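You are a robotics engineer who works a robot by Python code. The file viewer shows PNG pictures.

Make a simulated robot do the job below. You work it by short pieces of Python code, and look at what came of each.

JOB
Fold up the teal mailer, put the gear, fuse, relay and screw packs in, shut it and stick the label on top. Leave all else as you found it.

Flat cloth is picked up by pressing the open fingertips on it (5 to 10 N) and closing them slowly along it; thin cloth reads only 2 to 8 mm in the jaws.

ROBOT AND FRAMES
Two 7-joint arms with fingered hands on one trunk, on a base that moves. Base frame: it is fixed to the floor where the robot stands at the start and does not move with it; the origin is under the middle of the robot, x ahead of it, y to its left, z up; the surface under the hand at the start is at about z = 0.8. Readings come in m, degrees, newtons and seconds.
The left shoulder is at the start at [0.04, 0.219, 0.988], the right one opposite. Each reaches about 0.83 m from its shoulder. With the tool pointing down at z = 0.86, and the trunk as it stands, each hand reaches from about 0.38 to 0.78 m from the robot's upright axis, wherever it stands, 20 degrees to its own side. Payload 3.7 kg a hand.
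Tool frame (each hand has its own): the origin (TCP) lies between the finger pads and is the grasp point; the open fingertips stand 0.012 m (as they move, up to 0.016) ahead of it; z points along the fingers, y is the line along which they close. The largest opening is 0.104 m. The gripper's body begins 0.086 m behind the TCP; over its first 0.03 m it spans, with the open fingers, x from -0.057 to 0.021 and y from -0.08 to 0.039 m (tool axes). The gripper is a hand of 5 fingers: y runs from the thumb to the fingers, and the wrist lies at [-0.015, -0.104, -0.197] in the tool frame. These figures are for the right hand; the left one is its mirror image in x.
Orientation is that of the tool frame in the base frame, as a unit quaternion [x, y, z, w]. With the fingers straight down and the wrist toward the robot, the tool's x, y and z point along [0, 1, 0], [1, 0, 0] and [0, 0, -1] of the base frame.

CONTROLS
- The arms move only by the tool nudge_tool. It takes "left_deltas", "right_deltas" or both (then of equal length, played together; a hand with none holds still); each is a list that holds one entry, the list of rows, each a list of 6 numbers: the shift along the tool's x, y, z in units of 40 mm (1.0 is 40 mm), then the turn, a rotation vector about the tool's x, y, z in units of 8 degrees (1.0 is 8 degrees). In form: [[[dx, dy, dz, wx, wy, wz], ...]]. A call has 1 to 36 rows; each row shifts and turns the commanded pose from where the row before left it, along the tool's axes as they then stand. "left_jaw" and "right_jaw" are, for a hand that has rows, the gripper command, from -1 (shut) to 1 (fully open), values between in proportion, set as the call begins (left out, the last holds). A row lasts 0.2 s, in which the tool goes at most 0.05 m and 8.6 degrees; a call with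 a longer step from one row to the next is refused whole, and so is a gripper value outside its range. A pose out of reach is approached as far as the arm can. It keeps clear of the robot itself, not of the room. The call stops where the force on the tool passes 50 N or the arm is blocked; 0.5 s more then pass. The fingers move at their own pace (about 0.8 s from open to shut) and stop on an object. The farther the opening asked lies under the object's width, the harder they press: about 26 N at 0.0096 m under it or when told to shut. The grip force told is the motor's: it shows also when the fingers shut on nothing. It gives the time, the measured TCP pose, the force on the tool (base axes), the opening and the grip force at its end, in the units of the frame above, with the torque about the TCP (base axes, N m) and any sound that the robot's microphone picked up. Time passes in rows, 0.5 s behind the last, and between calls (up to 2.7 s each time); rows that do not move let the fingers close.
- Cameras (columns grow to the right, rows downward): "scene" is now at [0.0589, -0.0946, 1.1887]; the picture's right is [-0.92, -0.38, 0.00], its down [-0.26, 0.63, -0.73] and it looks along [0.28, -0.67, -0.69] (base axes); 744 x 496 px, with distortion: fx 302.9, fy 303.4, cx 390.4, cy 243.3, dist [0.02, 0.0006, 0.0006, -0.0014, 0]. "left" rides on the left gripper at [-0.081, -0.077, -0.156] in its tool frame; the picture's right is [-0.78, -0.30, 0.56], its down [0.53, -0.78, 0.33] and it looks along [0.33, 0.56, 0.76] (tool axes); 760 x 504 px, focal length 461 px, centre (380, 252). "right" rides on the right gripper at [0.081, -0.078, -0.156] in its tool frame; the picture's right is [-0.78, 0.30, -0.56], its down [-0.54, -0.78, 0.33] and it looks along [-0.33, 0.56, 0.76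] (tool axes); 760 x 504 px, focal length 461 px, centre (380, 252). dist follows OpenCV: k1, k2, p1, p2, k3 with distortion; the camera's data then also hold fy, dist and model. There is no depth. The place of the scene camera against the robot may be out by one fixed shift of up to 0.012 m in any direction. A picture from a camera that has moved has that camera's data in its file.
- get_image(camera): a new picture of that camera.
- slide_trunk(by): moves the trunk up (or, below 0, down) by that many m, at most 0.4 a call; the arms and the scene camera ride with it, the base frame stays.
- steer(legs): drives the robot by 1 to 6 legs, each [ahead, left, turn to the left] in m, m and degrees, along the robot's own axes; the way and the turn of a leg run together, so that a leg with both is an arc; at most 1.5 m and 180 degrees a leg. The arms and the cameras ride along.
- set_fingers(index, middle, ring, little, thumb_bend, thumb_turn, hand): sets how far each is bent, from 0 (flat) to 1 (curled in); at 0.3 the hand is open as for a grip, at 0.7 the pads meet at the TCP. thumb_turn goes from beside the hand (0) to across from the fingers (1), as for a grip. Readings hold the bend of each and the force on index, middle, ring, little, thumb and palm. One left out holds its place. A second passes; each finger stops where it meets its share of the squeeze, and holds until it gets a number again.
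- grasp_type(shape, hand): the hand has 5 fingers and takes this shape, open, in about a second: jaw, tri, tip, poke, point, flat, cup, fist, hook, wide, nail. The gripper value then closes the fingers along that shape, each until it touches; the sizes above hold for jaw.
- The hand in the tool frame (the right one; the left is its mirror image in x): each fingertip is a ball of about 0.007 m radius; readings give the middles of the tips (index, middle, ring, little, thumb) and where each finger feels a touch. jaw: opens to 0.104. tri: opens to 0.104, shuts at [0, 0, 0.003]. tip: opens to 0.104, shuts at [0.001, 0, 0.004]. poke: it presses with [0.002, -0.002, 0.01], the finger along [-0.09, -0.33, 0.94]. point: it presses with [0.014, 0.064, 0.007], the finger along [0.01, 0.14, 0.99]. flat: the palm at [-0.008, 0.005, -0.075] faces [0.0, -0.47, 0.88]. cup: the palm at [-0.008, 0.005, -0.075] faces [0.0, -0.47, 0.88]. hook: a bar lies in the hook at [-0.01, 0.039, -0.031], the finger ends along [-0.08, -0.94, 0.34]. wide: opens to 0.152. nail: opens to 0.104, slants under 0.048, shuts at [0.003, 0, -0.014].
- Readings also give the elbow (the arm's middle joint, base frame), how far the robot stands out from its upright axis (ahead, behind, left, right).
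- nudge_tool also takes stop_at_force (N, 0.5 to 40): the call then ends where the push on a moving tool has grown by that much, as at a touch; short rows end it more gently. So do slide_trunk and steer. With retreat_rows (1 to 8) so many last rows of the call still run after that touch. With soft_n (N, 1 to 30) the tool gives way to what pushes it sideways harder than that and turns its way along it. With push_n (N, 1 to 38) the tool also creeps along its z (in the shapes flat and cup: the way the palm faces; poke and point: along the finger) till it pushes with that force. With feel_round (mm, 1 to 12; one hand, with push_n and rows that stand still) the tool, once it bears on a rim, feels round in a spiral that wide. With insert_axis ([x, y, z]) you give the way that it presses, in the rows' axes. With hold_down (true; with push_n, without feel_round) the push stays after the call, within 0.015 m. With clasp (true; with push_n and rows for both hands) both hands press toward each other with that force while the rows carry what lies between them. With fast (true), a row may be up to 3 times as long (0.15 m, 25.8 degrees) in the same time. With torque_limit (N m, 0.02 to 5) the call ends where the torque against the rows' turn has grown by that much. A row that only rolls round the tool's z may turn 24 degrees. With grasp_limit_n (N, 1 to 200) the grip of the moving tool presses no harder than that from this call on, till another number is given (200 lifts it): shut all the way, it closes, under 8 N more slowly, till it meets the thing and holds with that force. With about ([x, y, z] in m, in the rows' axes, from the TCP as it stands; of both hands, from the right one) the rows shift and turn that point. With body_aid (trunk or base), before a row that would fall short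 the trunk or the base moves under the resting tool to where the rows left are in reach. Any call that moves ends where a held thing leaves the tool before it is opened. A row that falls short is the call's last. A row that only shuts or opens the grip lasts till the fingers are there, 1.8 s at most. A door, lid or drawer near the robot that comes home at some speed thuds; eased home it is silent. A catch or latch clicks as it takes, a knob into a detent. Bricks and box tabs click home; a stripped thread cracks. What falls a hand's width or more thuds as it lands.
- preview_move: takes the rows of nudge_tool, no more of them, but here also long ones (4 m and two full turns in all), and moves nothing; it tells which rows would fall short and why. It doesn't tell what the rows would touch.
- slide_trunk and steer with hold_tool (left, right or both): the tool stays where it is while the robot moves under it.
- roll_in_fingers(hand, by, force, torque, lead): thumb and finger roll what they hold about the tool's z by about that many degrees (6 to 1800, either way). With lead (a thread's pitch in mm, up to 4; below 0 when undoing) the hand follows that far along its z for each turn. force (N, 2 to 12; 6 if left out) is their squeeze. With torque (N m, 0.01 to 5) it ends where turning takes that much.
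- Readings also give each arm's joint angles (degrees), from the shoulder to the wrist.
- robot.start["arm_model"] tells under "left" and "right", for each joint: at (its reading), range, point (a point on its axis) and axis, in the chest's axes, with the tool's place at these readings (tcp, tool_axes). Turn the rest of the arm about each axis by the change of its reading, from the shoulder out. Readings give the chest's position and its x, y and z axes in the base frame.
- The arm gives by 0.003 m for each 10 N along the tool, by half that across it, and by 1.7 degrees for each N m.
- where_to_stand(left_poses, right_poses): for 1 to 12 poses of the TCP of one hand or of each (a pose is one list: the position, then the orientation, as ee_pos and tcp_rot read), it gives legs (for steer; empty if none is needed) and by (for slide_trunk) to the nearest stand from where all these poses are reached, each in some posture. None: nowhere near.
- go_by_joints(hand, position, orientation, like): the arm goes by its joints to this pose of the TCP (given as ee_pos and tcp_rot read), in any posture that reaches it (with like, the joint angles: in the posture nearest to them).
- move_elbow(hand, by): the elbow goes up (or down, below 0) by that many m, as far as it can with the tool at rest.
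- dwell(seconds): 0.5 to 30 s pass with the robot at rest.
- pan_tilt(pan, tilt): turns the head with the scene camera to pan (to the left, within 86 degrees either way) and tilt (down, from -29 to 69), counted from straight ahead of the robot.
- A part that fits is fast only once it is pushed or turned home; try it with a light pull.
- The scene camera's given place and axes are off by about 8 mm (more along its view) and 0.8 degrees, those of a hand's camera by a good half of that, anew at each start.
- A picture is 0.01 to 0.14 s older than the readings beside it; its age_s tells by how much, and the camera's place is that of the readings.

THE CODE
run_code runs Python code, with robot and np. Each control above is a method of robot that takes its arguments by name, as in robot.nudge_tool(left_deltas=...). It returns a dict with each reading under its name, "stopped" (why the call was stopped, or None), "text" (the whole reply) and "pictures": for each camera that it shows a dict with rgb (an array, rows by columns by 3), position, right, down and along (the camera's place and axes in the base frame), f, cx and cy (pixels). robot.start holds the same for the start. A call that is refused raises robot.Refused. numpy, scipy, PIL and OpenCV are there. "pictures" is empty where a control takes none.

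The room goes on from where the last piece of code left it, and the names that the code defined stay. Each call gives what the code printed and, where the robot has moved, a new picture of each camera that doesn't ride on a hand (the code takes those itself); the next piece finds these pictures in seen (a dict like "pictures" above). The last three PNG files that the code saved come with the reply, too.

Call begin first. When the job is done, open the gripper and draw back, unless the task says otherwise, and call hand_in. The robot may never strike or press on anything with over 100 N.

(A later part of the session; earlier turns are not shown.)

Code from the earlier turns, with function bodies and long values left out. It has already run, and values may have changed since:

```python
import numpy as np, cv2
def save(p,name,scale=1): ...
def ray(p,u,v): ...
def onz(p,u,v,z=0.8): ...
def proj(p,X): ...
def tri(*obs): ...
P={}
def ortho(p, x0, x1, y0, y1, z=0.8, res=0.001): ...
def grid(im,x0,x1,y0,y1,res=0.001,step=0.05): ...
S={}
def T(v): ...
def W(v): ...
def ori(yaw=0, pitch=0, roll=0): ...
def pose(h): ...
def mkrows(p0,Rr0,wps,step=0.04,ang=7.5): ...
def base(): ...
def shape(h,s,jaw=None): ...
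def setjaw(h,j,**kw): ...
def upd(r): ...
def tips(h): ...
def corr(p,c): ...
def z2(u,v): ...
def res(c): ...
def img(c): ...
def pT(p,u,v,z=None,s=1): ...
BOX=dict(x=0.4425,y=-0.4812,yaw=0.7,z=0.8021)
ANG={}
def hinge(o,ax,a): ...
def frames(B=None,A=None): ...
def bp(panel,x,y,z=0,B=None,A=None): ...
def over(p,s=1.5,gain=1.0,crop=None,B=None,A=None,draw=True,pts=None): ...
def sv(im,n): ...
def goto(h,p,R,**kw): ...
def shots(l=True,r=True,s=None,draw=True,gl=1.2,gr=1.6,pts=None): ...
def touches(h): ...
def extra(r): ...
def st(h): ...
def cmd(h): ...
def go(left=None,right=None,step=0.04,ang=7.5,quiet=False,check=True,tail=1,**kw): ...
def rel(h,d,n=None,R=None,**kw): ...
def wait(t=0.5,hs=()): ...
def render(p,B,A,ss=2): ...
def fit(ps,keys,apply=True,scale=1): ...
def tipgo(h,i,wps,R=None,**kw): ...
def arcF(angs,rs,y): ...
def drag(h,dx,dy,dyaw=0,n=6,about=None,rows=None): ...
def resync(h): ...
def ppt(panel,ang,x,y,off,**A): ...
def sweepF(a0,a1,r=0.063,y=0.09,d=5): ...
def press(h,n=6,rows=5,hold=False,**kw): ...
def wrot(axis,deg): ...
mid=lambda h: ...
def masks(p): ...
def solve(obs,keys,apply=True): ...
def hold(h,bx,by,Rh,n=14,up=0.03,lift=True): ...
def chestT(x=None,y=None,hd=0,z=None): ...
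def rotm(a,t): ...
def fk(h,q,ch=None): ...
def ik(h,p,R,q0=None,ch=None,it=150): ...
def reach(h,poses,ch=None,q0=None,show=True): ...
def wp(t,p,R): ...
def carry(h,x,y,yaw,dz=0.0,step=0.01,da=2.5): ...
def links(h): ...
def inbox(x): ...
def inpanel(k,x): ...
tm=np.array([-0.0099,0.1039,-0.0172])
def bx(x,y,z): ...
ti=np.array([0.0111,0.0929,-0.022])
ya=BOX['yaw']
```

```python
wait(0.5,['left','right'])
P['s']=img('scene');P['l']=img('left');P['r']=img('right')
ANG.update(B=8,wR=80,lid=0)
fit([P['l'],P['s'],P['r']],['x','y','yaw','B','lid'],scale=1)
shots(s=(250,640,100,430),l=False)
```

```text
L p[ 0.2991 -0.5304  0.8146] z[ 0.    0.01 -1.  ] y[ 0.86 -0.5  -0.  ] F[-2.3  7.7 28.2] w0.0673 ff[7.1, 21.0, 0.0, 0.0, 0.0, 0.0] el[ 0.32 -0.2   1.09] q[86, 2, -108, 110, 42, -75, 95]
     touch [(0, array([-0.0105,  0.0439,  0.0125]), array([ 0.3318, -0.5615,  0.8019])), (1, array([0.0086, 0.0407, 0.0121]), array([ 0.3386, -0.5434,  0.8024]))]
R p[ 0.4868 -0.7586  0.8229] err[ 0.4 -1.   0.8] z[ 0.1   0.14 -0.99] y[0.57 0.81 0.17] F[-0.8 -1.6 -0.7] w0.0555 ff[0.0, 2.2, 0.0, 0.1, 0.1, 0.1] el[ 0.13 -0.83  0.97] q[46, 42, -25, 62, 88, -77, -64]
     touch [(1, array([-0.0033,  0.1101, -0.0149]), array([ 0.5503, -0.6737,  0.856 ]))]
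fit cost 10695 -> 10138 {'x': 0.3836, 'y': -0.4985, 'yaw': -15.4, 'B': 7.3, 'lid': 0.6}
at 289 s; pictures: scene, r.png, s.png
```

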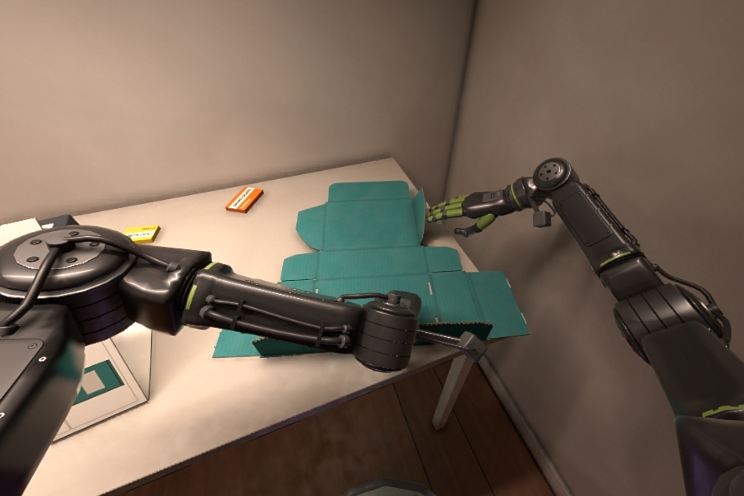

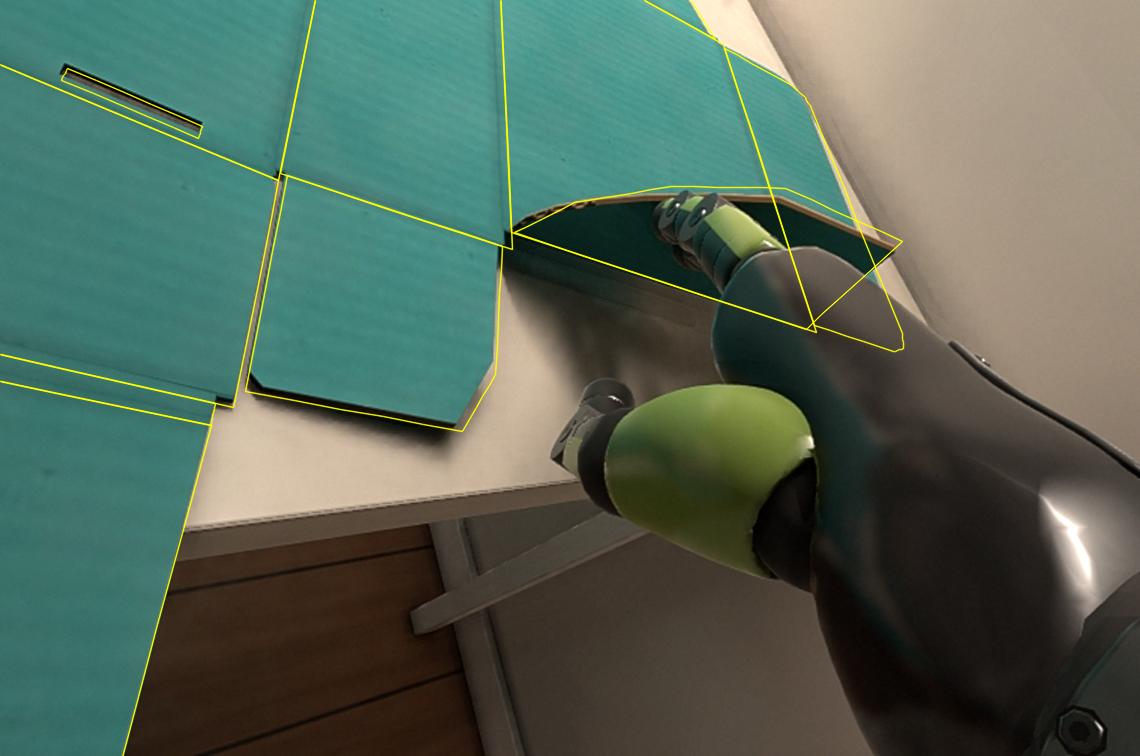

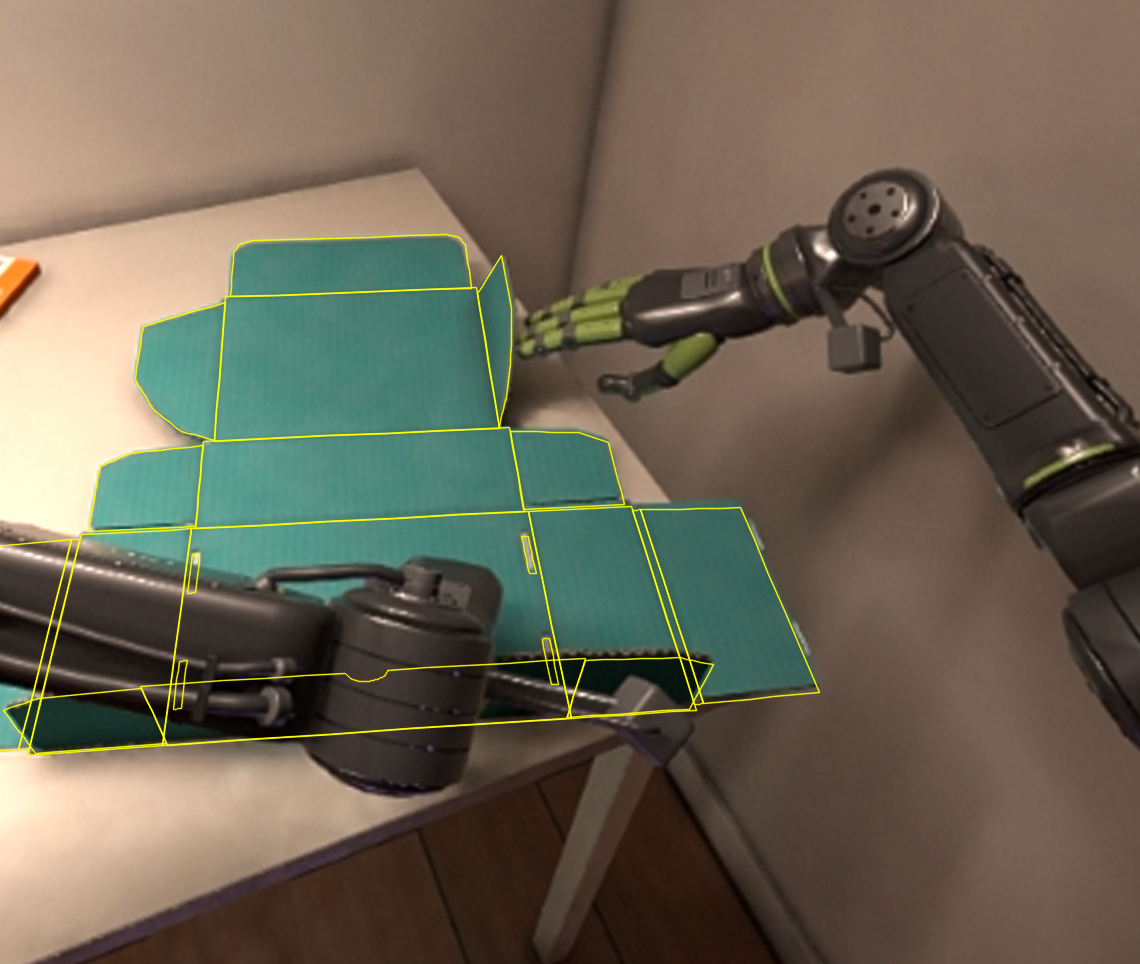

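```python
print(inbox(tips('right')[1]))
tipgo('right',tm,[(bx(0.215,-0.18,0.045),ori(45,0),4)]);links('right')
P['s']=img('scene');P['l']=img('left');P['r']=img('right')
ANG.update(B=4,wR=45,lid=0)
fit([P['l'],P['s'],P['r']],['x','y','yaw','B','lid','wR'],scale=1)
shots(s=(250,640,100,430),l=False)
```

```text
[ 0.2093 -0.1343  0.0537]
R p[ 0.4639 -0.7974  0.8306] err[ 1.3 -1.7  0.7] z[ 0.01 -0.   -1.  ] y[0.71 0.71 0.  ] F[ 0.4 -0.7  0. ] w0.0534 ff[0.0, 0.1, 0.0, 0.1, 0.0, 0.1] el[ 0.11 -0.84  0.98] q[46, 48, -28, 69, 82, -76, -49]
     tip [ 0.5441 -0.7307  0.848 ]
    right elbow [ 0.111 -0.846  0.983] wrist [ 0.399 -0.879  1.03 ]
fit cost 21794 -> 10228 {'x': 0.3843, 'y': -0.4983, 'yaw': -15.3, 'B': 1.7, 'lid': -2.1, 'wR': 49.0}
at 291 s; pictures: scene, r.png, s.png
```

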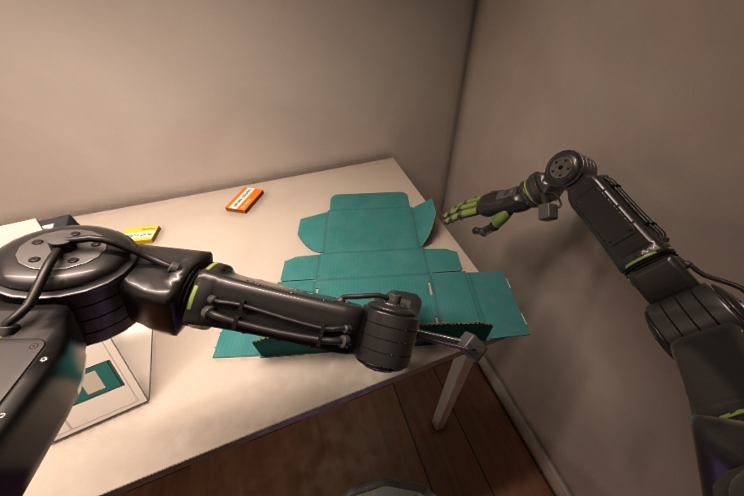

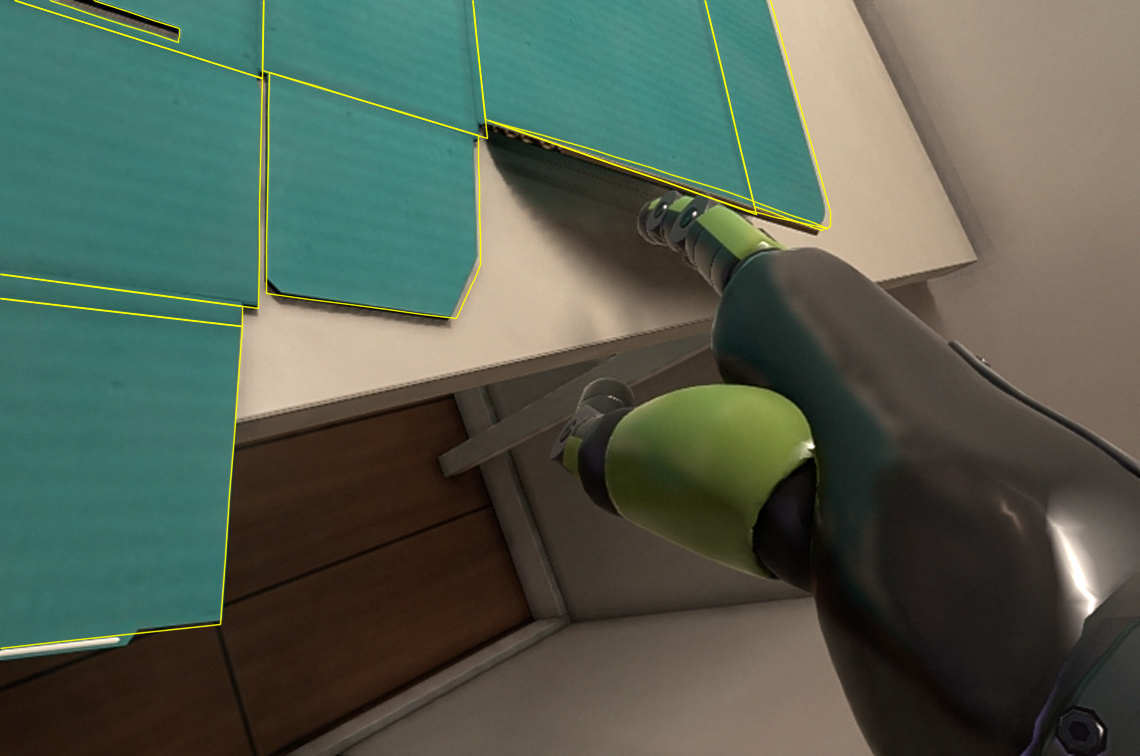

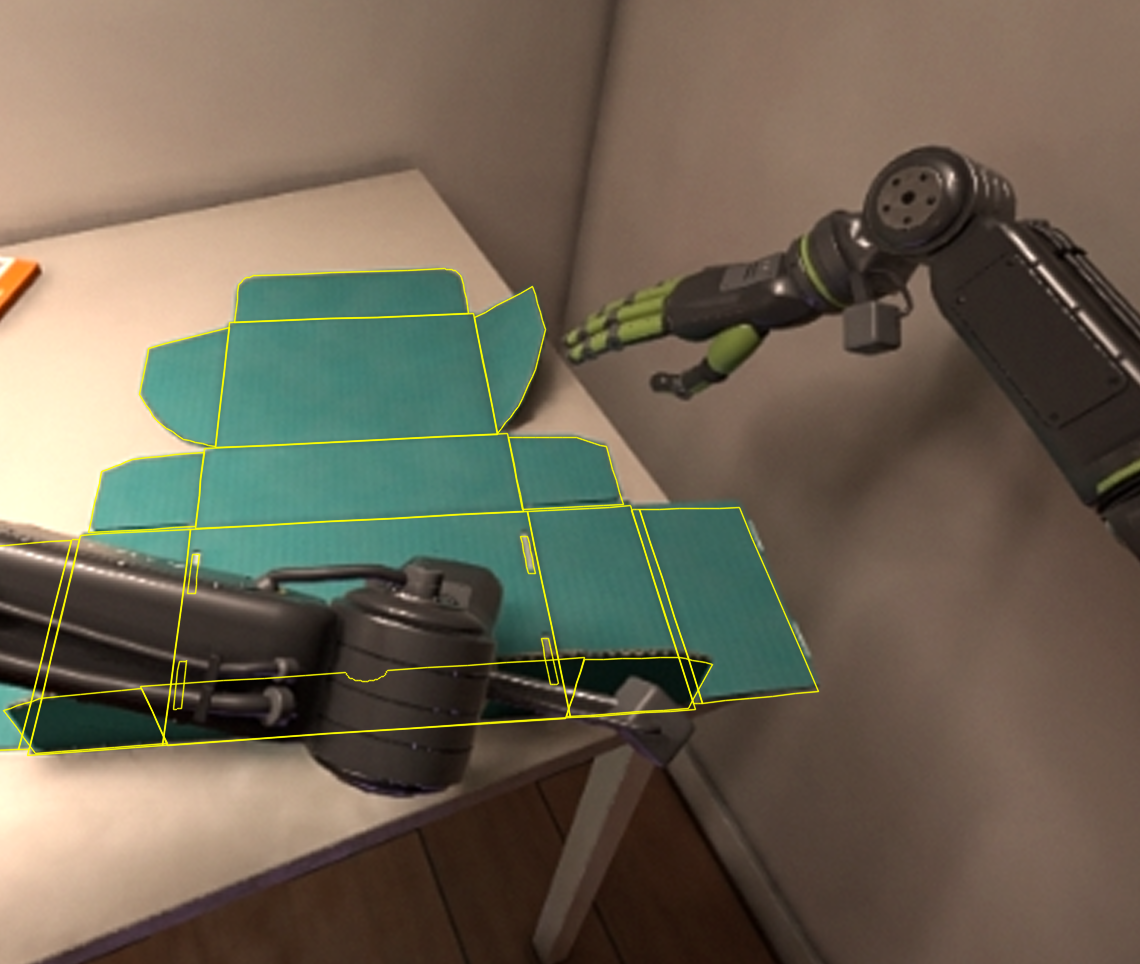

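```python
ANG.update(B=0,lid=0,wR=48)
tipgo('right',tm,[(bx(0.222,-0.165,0.018),ori(50,-4),3),(bx(0.222,-0.15,0.0085),ori(52,-4),3)]);print(tips('right')[[0,1,4]])
tipgo('right',tm,[(bx(0.222,-0.12,0.008),ori(52,-4),2),(bx(0.222,-0.085,0.011),ori(53,-3),3),(bx(0.220,-0.065,0.025),ori(54,3),2),(bx(0.215,-0.06,0.04),ori(55,8),2)]);links('right');st('left')
P['s']=img('scene');P['l']=img('left');P['r']=img('right')
ANG.update(B=22,wR=48,lid=-6)
fit([P['l'],P['s'],P['r']],['x','y','yaw','B','lid'],scale=1.5)
shots(s=(250,640,100,430),l=False)
```

```text
R p[ 0.4891 -0.7784  0.8017] err[ 2.7 -0.2  1. ] z[-0.04 -0.05 -1.  ] y[ 0.61  0.79 -0.07] F[-0.5  0.7  0.7] w0.0534 ff[0.0, 0.0, 0.0, 0.0, 0.0, 0.1] el[ 0.16 -0.82  0.98] q[52, 40, -33, 58, 78, -79, -58]
     tip [ 0.5614 -0.702   0.812 ]
[[ 0.5399 -0.6967  0.8173]
 [ 0.5624 -0.7031  0.8116]
 [ 0.5027 -0.7541  0.8146]]
R p[ 0.5127 -0.6957  0.8078] err[ 2.7 -6.  -2.8] z[ 0.08  0.1  -0.99] y[0.58 0.81 0.13] F[ 3.5 -6.2 -1.3] w0.0697 ff[7.4, 0.0, 0.0, 0.1, 2.0, 0.0] el[ 0.16 -0.79  0.96] q[48, 35, -30, 64, 81, -73, -56]
     touch [(0, array([ 0.0147,  0.1021, -0.0212]), array([ 0.5582, -0.6071,  0.842 ])), (4, array([ 0.0091,  0.0039, -0.0098]), array([ 0.5068, -0.6882,  0.818 ]))]
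     tip [ 0.5795 -0.6196  0.8384]
    right elbow [ 0.156 -0.796  0.958] wrist [ 0.448 -0.806  0.992]
L p[ 0.2984 -0.5317  0.8154] z[ 0.    0.01 -1.  ] y[ 0.86 -0.51 -0.  ] F[-3.8  6.3 28.8] w0.0669 ff[3.5, 25.3, 0.1, 0.0, 0.1, 0.0] el[ 0.32 -0.2   1.09] q[86, 2, -108, 110, 42, -75, 95]
     touch [(0, array([-0.0106,  0.044 ,  0.012 ]), array([ 0.3309, -0.5631,  0.8032])), (1, array([0.0091, 0.0402, 0.0123]), array([ 0.3377, -0.5442,  0.803 ]))]
fit cost 90270 -> 18176 {'x': 0.3692, 'y': -0.488, 'yaw': -0.1, 'B': 16.2, 'lid': 3.9}
at 296 s; pictures: scene, r.png, s.png
```

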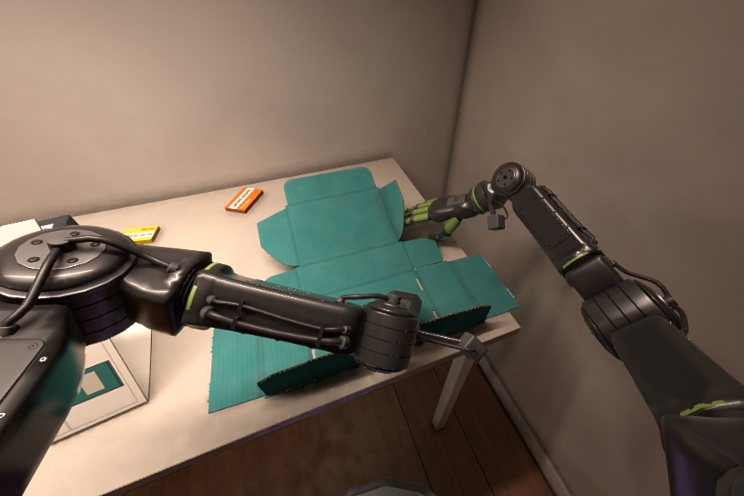

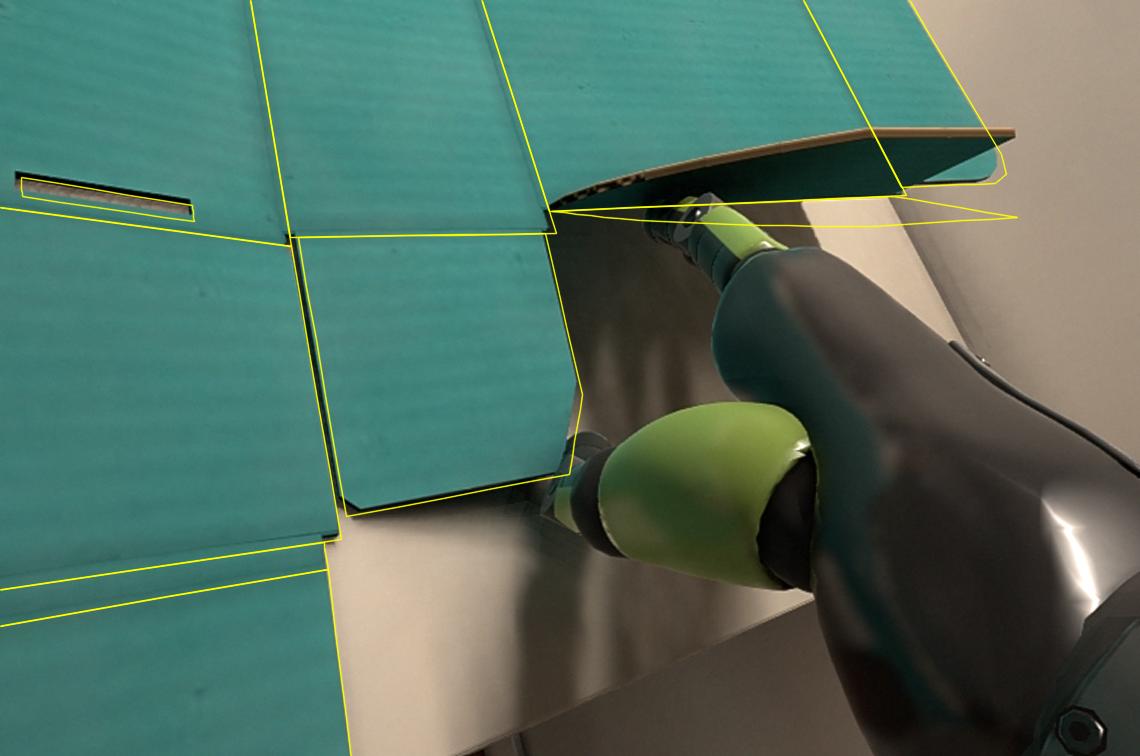

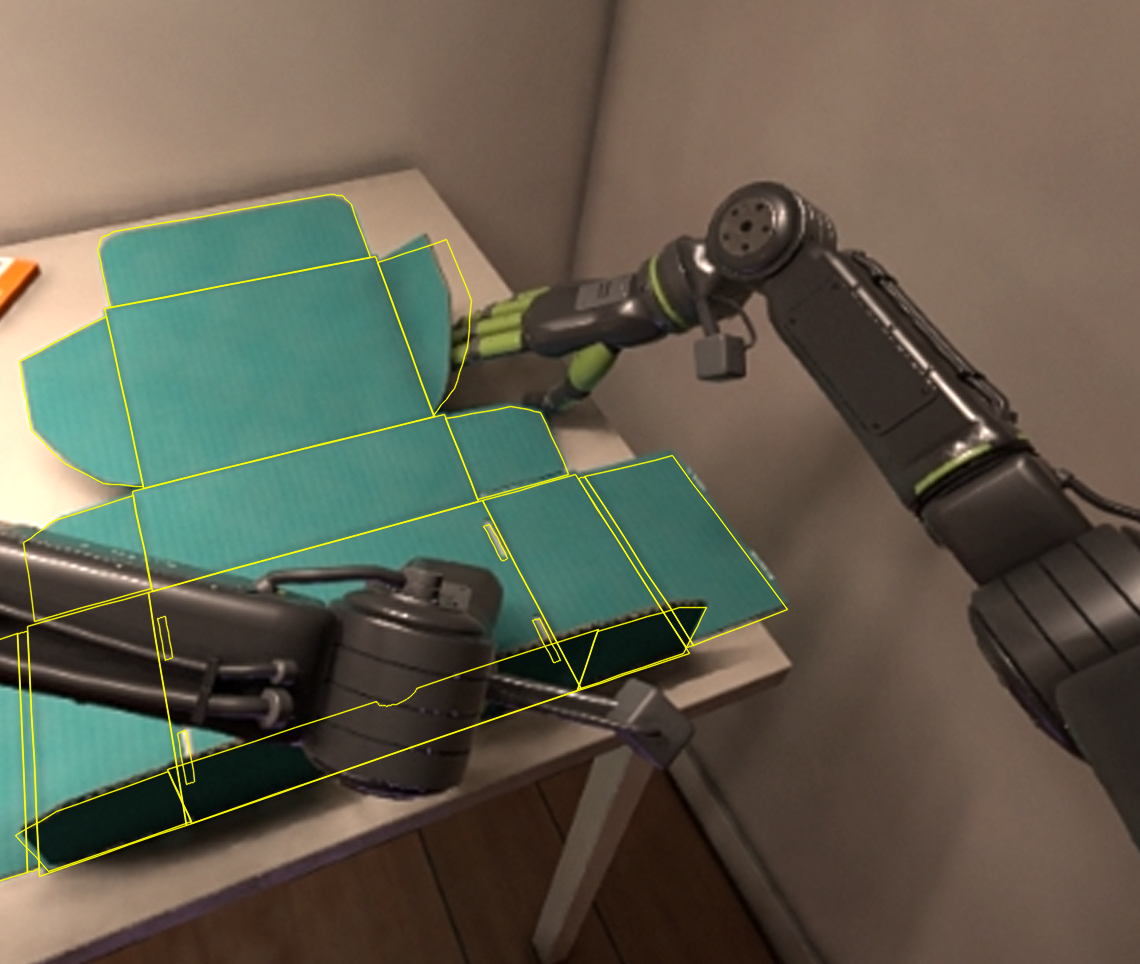

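```python
rel('right',[0.0,-0.06,0.0],n=3)
rel('right',[-0.02,-0.03,0.10])
rel('left',[0,0,0.10],n=4);resync('left');resync('right')
shape('right','tip',-0.1)
go(left=([0.29,-0.40,0.93],ori(-5,0)))
P['s']=img('scene');P['l']=img('left');P['r']=img('right')
ANG.update(B=0,wR=48,lid=0)
fit([P['l'],P['s'],P['r']],['x','y','yaw','wR'],scale=1)
shots(s=(200,600,100,430),l=False)
```

```text
>> ['stopped in row 3 (right hand): the held thing left the tool; the commanded pose is now the measured one']
R p[ 0.5134 -0.7167  0.8077] z[ 0.08  0.11 -0.99] y[0.57 0.81 0.13] F[-0.5 -0.1  0. ] w0.0729 ff[0.1, 0.2, 0.0, 0.0, 0.0, 0.1] el[ 0.16 -0.8   0.96] q[49, 36, -28, 60, 83, -74, -60]
R p[ 0.4924 -0.7452  0.9089] err[-1.1  1.5  1.2] z[ 0.08  0.11 -0.99] y[0.57 0.81 0.13] F[ 0.5  0.  -0.5] w0.0737 ff[0.1, 0.1, 0.0, 0.0, 0.1, 0.1] el[ 0.15 -0.83  1.  ] q[55, 43, -25, 68, 86, -85, -52]
L p[ 0.2982 -0.5316  0.915 ] err[-1.4 -0.3 -0.5] z[-0.    0.01 -1.  ] y[ 0.86 -0.51 -0.  ] F[-0.9 -0.8  0. ] w0.0666 ff[0.1, 0.0, 0.0, 0.0, 0.0, 0.0] el[ 0.32 -0.2   1.16] q[96, 4, -96, 114, 56, -81, 90]
L p[ 0.2894 -0.3998  0.9309] err[-0.6  0.2  0.9] z[-0.  0. -1.] y[ 1.   -0.08 -0.  ] F[ 0.2 -0.6 -0.3] w0.0666 ff[0.1, 0.1, 0.0, 0.0, 0.1, 0.0] el[ 0.32 -0.11  1.16] q[98, 18, -94, 134, 60, -100, 115]
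fit cost 22839 -> 17413 {'x': 0.37, 'y': -0.4875, 'yaw': 1.3, 'wR': 46.3}
at 305 s; pictures: scene, r.png, s.png
```

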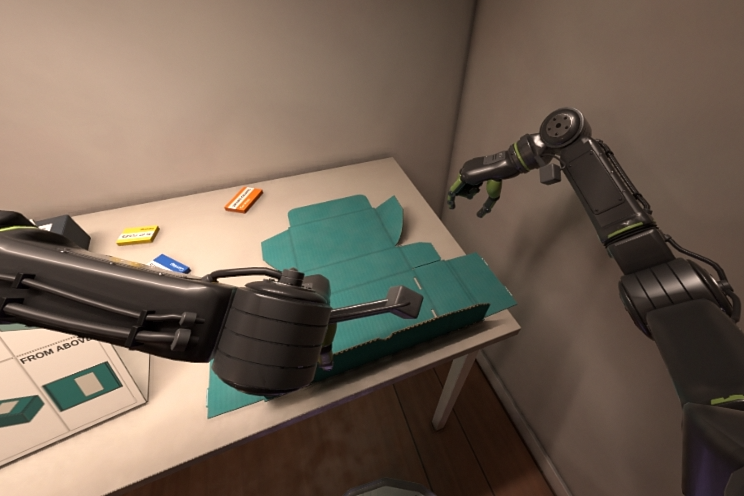

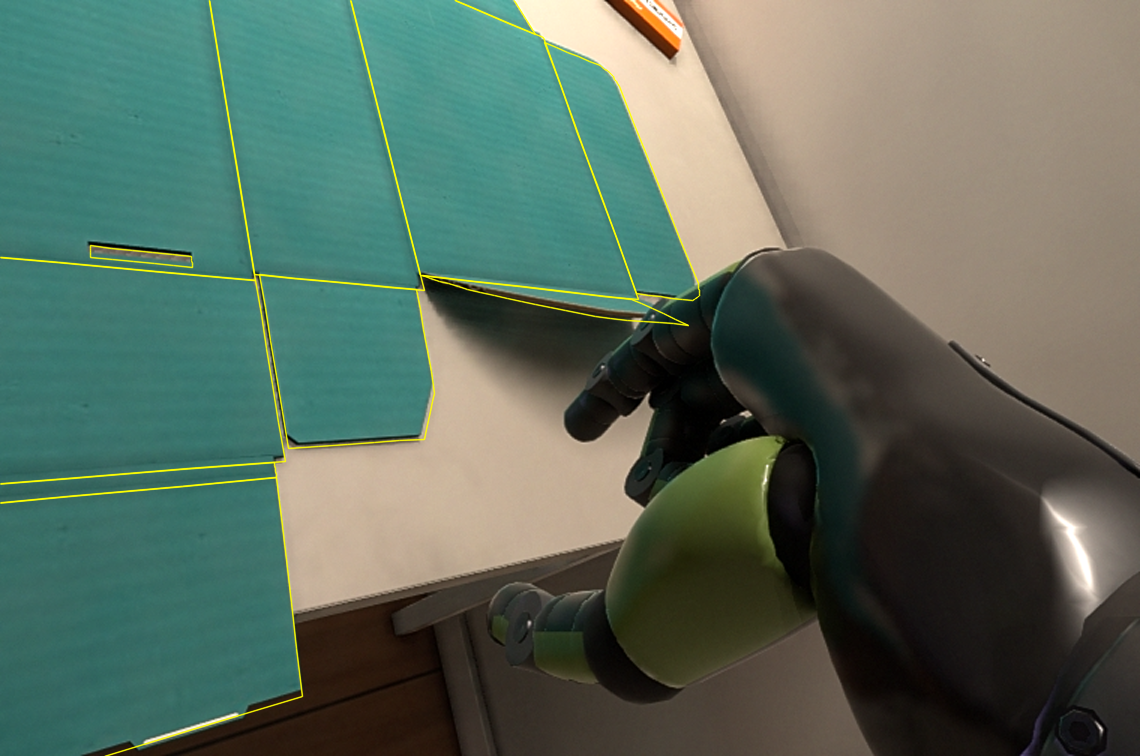

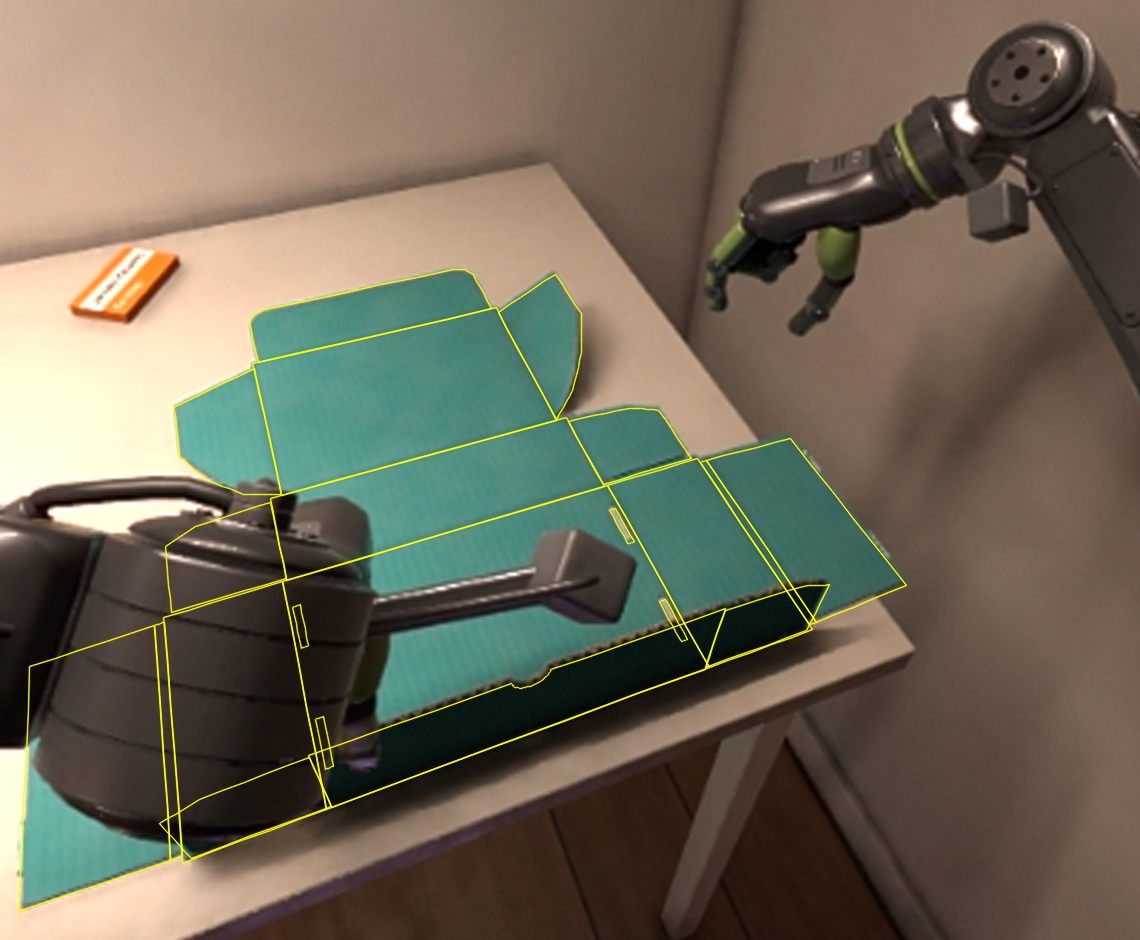

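```python
ANG.update(wR=48,F=88)
Rl=ori(-8,-2)
tipgo('left',1,[(bp('base',-.038,0.055,0.11),Rl),(bp('base',-.038,0.055,0.04),Rl,3),(bp('base',-.038,0.055,0.013),Rl,4)])
press('left',22,7,insert_axis=list(Rl.T@[0,0,-1.]))
setjaw('right',0.55,grasp_limit_n=20)
def Rw(rho,pitch=20): return wrot('z',BOX['yaw'])@wrot('y',-rho)@ori(90,pitch)
def wpt(B,lid,w=70): return ppt('wR',w,.243,-.1135-.047,0,B=B,lid=lid)
path=[(wpt(b,-min(15,0.35*b)),Rw(30+30*b/135)) for b in (0,30,60,90,115,135)]
reach('right',path)
g=wpt(0,0);R=Rw(30)
go(right=[(g-R[:,2]*0.08,R),(g-R[:,2]*0.003,R,6)])
shots(s=(200,600,100,430),l=False)
```

```text
L p[ 0.2883 -0.4374  0.8201] err[-0.6  1.3 -0.6] z[-0.04  0.01 -1.  ] y[ 0.99 -0.14 -0.04] F[0.3 0.  0.2] w0.0665 ff[0.0, 0.0, 0.1, 0.1, 0.0, 0.0] el[ 0.32 -0.15  1.09] q[86, 11, -108, 124, 44, -92, 116]
     tip [ 0.3301 -0.4319  0.8145]
L p[ 0.2912 -0.4398  0.8146] z[ 0. -0. -1.] y[ 0.99 -0.14  0.01] F[-4.   4.8 23.1] w0.0662 ff[9.7, 13.4, 0.0, 0.1, 0.0, 0.1] el[ 0.32 -0.16  1.08] q[85, 10, -109, 124, 41, -93, 117]
     touch [(0, array([-0.0099,  0.0419,  0.0115]), array([ 0.3314, -0.4554,  0.8033])), (1, array([0.009, 0.039, 0.012]), array([ 0.3311, -0.4363,  0.8028]))]
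   r err0.018 [  71   14  -27   14   92  -82 -128] el [ 0.27 -0.69  1.06] wr [ 0.54 -0.77  0.99]
   r err0.000 [  62   22  -24   44   94  -83 -115] el [ 0.22 -0.74  1.  ] wr [ 0.51 -0.78  1.04]
   r err0.000 [  49   33  -18   77   97  -80 -102] el [ 0.17 -0.79  0.96] wr [ 0.43 -0.78  1.08]
   r err0.000 [ 31  42  -8 103 101 -74 -98] el [ 0.09 -0.82  0.93] wr [ 0.33 -0.78  1.08]
   r err0.000 [   9   45    5  118  104  -68 -104] el [-0.   -0.83  0.9 ] wr [ 0.25 -0.79  1.04]
   r err0.000 [  -8   41   14  123  105  -66 -117] el [-0.07 -0.81  0.88] wr [ 0.2  -0.79  0.99]
PREVIEW: right hand would fall short: row 11, 12, 13 (row 11: the arm is stretched; short by 0.011 m and 0.0 degrees; no clear posture reaches the last pose from here; it does with the base 0.1 m ahead and 0.0 to the left; it does with the tool turned by [-24.0, 9.0, -15.0] degrees about the base axes; with body_aid the robot looks for a place from which the rows are in reach)
right fingertips at the last pose, as now bent (base frame): [[0.347, -0.754, 0.859], [0.317, -0.813, 0.89], [0.325, -0.822, 0.904], [0.33, -0.827, 0.915], [0.33, -0.844, 0.832]]
Traceback (most recent call last):
  File "code53", line 12, in <module>
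    go(right=[(g-R[:,2]*0.08,R),(g-R[:,2]*0.003,R,6)])
    ~~^^^^^^^^^^^^^^^^^^^^^^^^^^^^^^^^^^^^^^^^^^^^^^^^
  File "code16", line 40, in go
    print('PREVIEW:',pv['text']); raise Exception('unreachable')
                                  ^^^^^^^^^^^^^^^^^^^^^^^^^^^^^^
Exception: unreachable
at 311 s; pictures: scene
```

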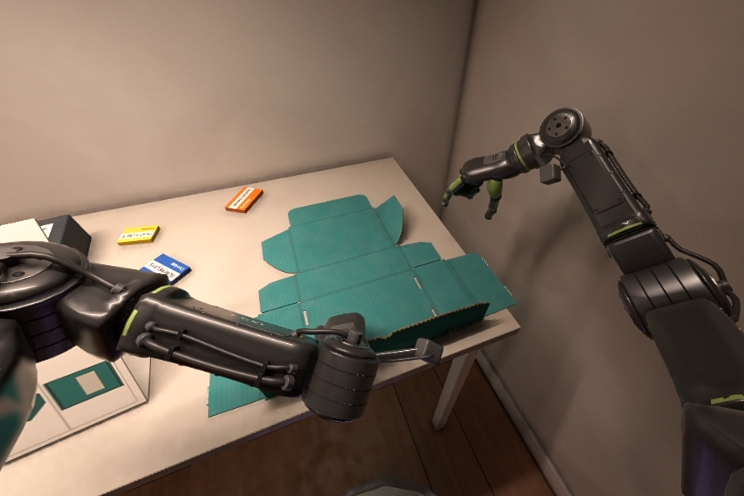

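```python
def Rw(rho,pitch=15,dy=-8): return wrot('z',BOX['yaw']+dy)@wrot('y',-rho)@ori(90,pitch)
def wpt(B,lid,w=72): return ppt('wR',w,.238,-.1135-.045,0,B=B,lid=lid)
rho=lambda b:42+18*b/135
path=[(wpt(b,-min(15,0.35*b)),Rw(rho(b),dy=-8+8*b/135)) for b in (0,30,60,90,115,135)]
reach('right',path)
g=wpt(0,0);R=Rw(42)
go(right=[(g-R[:,2]*0.07+[0,0,0.02],R),(g-R[:,2]*0.003,R,6)])
shots(s=(200,600,100,430),l=False)
```

```text
r err0.000 [  53   22  -25   50   88  -65 -115] el [ 0.2  -0.73  0.96] wr [ 0.5  -0.75  0.98]
   r err0.000 [  50   28  -24   69   88  -67 -106] el [ 0.18 -0.76  0.95] wr [ 0.46 -0.75  1.03]
   r err0.000 [ 42  36 -20  90  90 -67 -97] el [ 0.14 -0.8   0.94] wr [ 0.39 -0.76  1.07]
   r err0.000 [ 27  46 -10 111  94 -63 -94] el [ 0.06 -0.84  0.93] wr [ 0.31 -0.76  1.07]
   r err0.000 [   6   50    2  123   99  -57 -101] el [-0.02 -0.85  0.92] wr [ 0.24 -0.77  1.04]
   r err0.000 [ -11   47   10  127  101  -56 -114] el [-0.08 -0.83  0.91] wr [ 0.19 -0.77  1.  ]
R p[ 0.6112 -0.6093  0.8476] err[2.4 0.6 0.5] z[ 0.67  0.18 -0.72] y[-0.06  0.98  0.19] F[-0.   0.5 -0.1] w0.081 ff[0.0, 0.0, 0.0, 0.0, 0.0, 0.1] el[ 0.2  -0.73  0.95] q[53, 21, -24, 51, 87, -65, -114]
at 314 s; pictures: scene, r.png, s.png
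```

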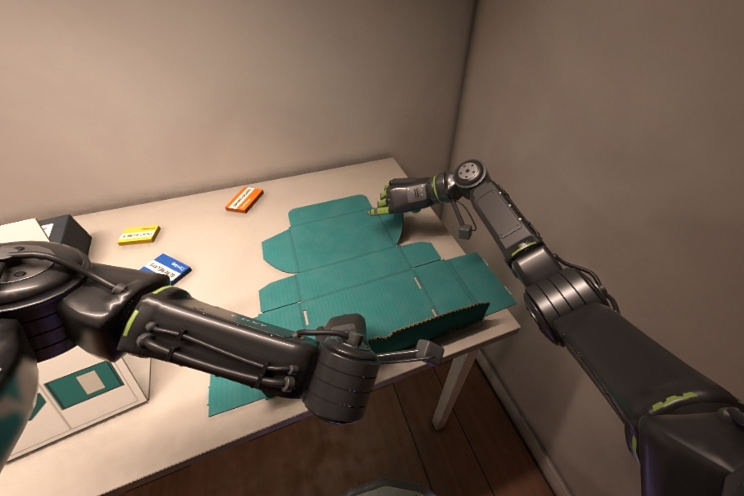

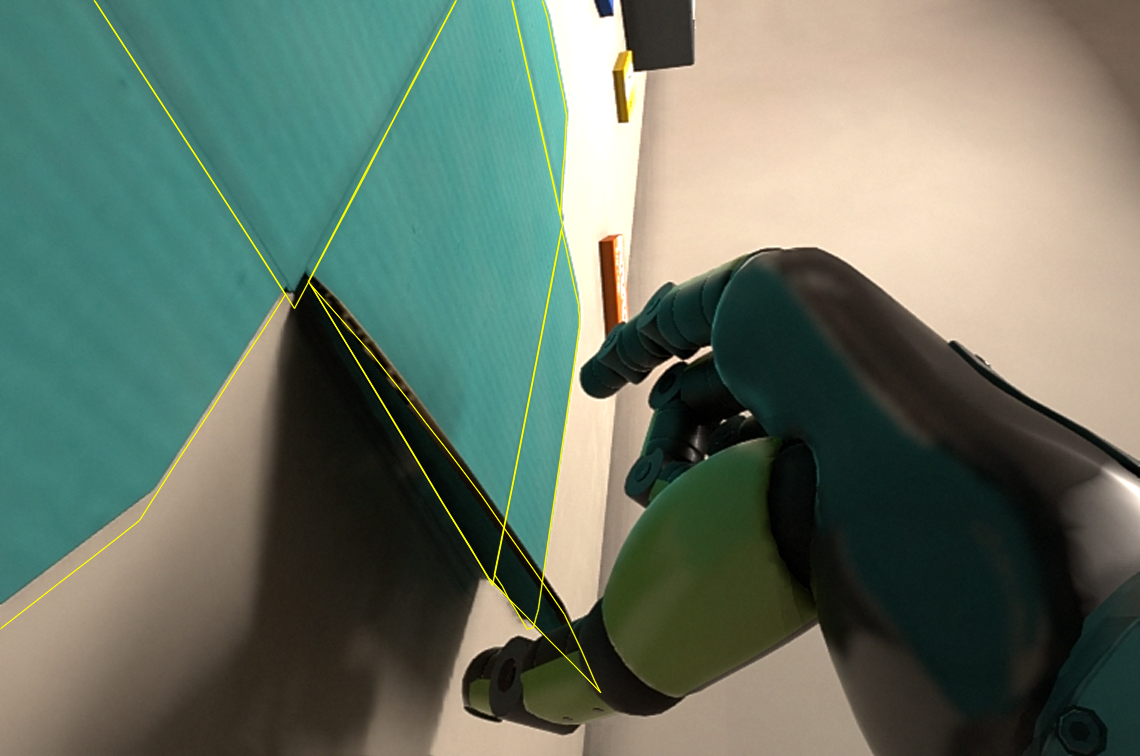

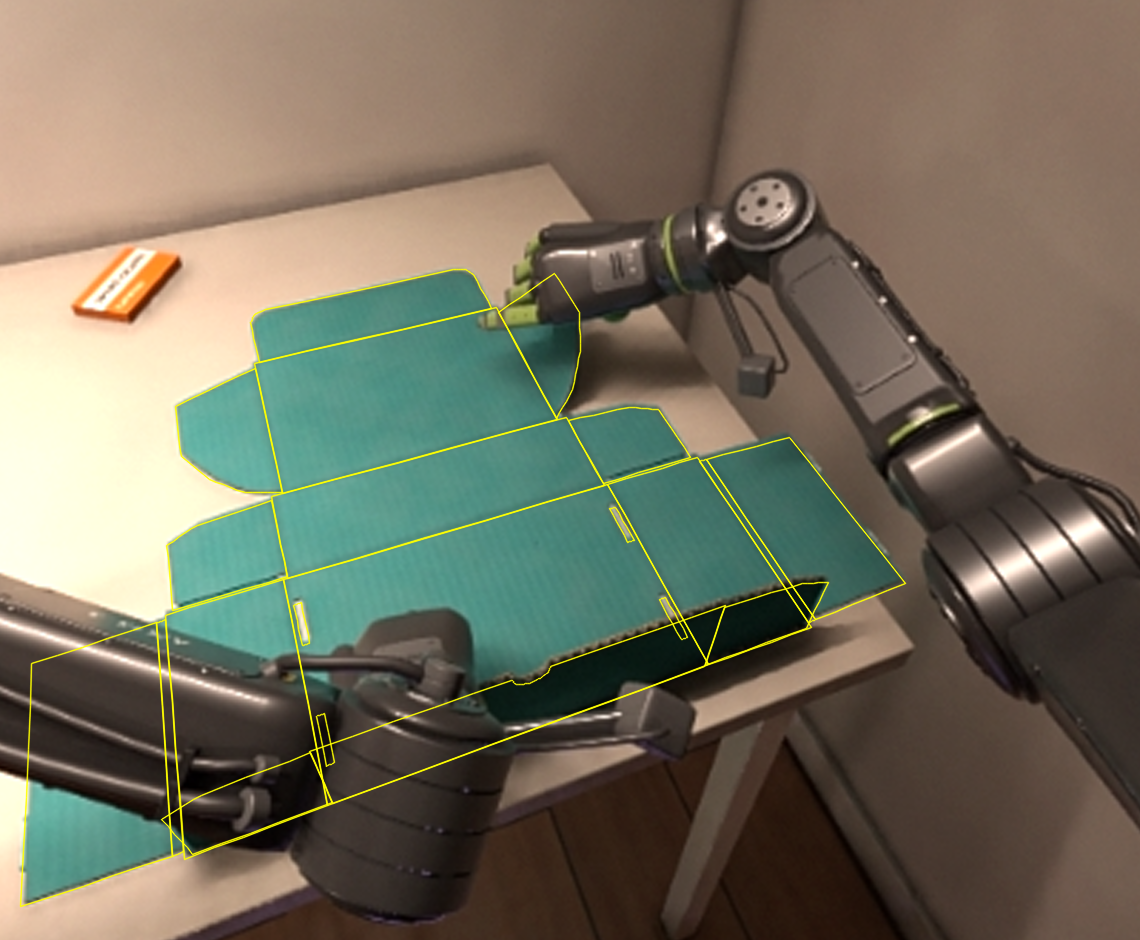

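```python
def fing(h,t=1.5,**kw):
    r=upd(robot.set_fingers(hand=h,**kw));extra(r)
    if t: wait(t)
    print('   bend',S[h+'_bend'],'ff',S[h+'_finger forces']);print('   ',S[h+'_fingertips'])
fing('right',middle=0.42,ring=0.42,little=0.42,t=2)
fing('right',index=0.8,thumb_bend=0.8,t=1.5)
st('right')
ANG['wR']=72
shots(s=(200,600,100,430),l=False)
```

```text
bend [0.38, 0.48, 0.56, 0.73, 0.39, 0.99] ff [0.0, 0.0, 0.1, 0.0, 0.1, 0.0]
    [[0.0002, 0.0487, 0.0047], [-0.01, 0.0368, -0.0001], [-0.0267, 0.0295, -0.007], [-0.0379, 0.0092, -0.0219], [-0.0005, -0.0483, 0.0034]]
   bend [0.61, 0.42, 0.42, 0.59, 0.8, 1.0] ff [11.0, 0.0, 0.0, 0.1, 11.5, 0.0]
    [[0.0083, 0.0203, 0.0029], [-0.0108, 0.0445, 0.0035], [-0.0271, 0.0441, 0.0003], [-0.0387, 0.0242, -0.0131], [0.0024, 0.01, -0.0044]]
R p[ 0.612  -0.6094  0.847 ] err[ 3.2  0.5 -0.1] z[ 0.67  0.18 -0.72] y[-0.06  0.98  0.19] F[ 2.3 -2.2  1.3] w0.0001 ff[11.0, 0.0, 0.0, 0.1, 11.5, 0.0] el[ 0.2  -0.73  0.95] q[53, 21, -24, 51, 87, -65, -114]
     touch [(0, array([0.0073, 0.0164, 0.0022]), array([ 0.6072, -0.5923,  0.8437])), (4, array([ 0.003 ,  0.0154, -0.0027]), array([ 0.6071, -0.5946,  0.8499]))]
at 321 s; pictures: scene, r.png, s.png
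```

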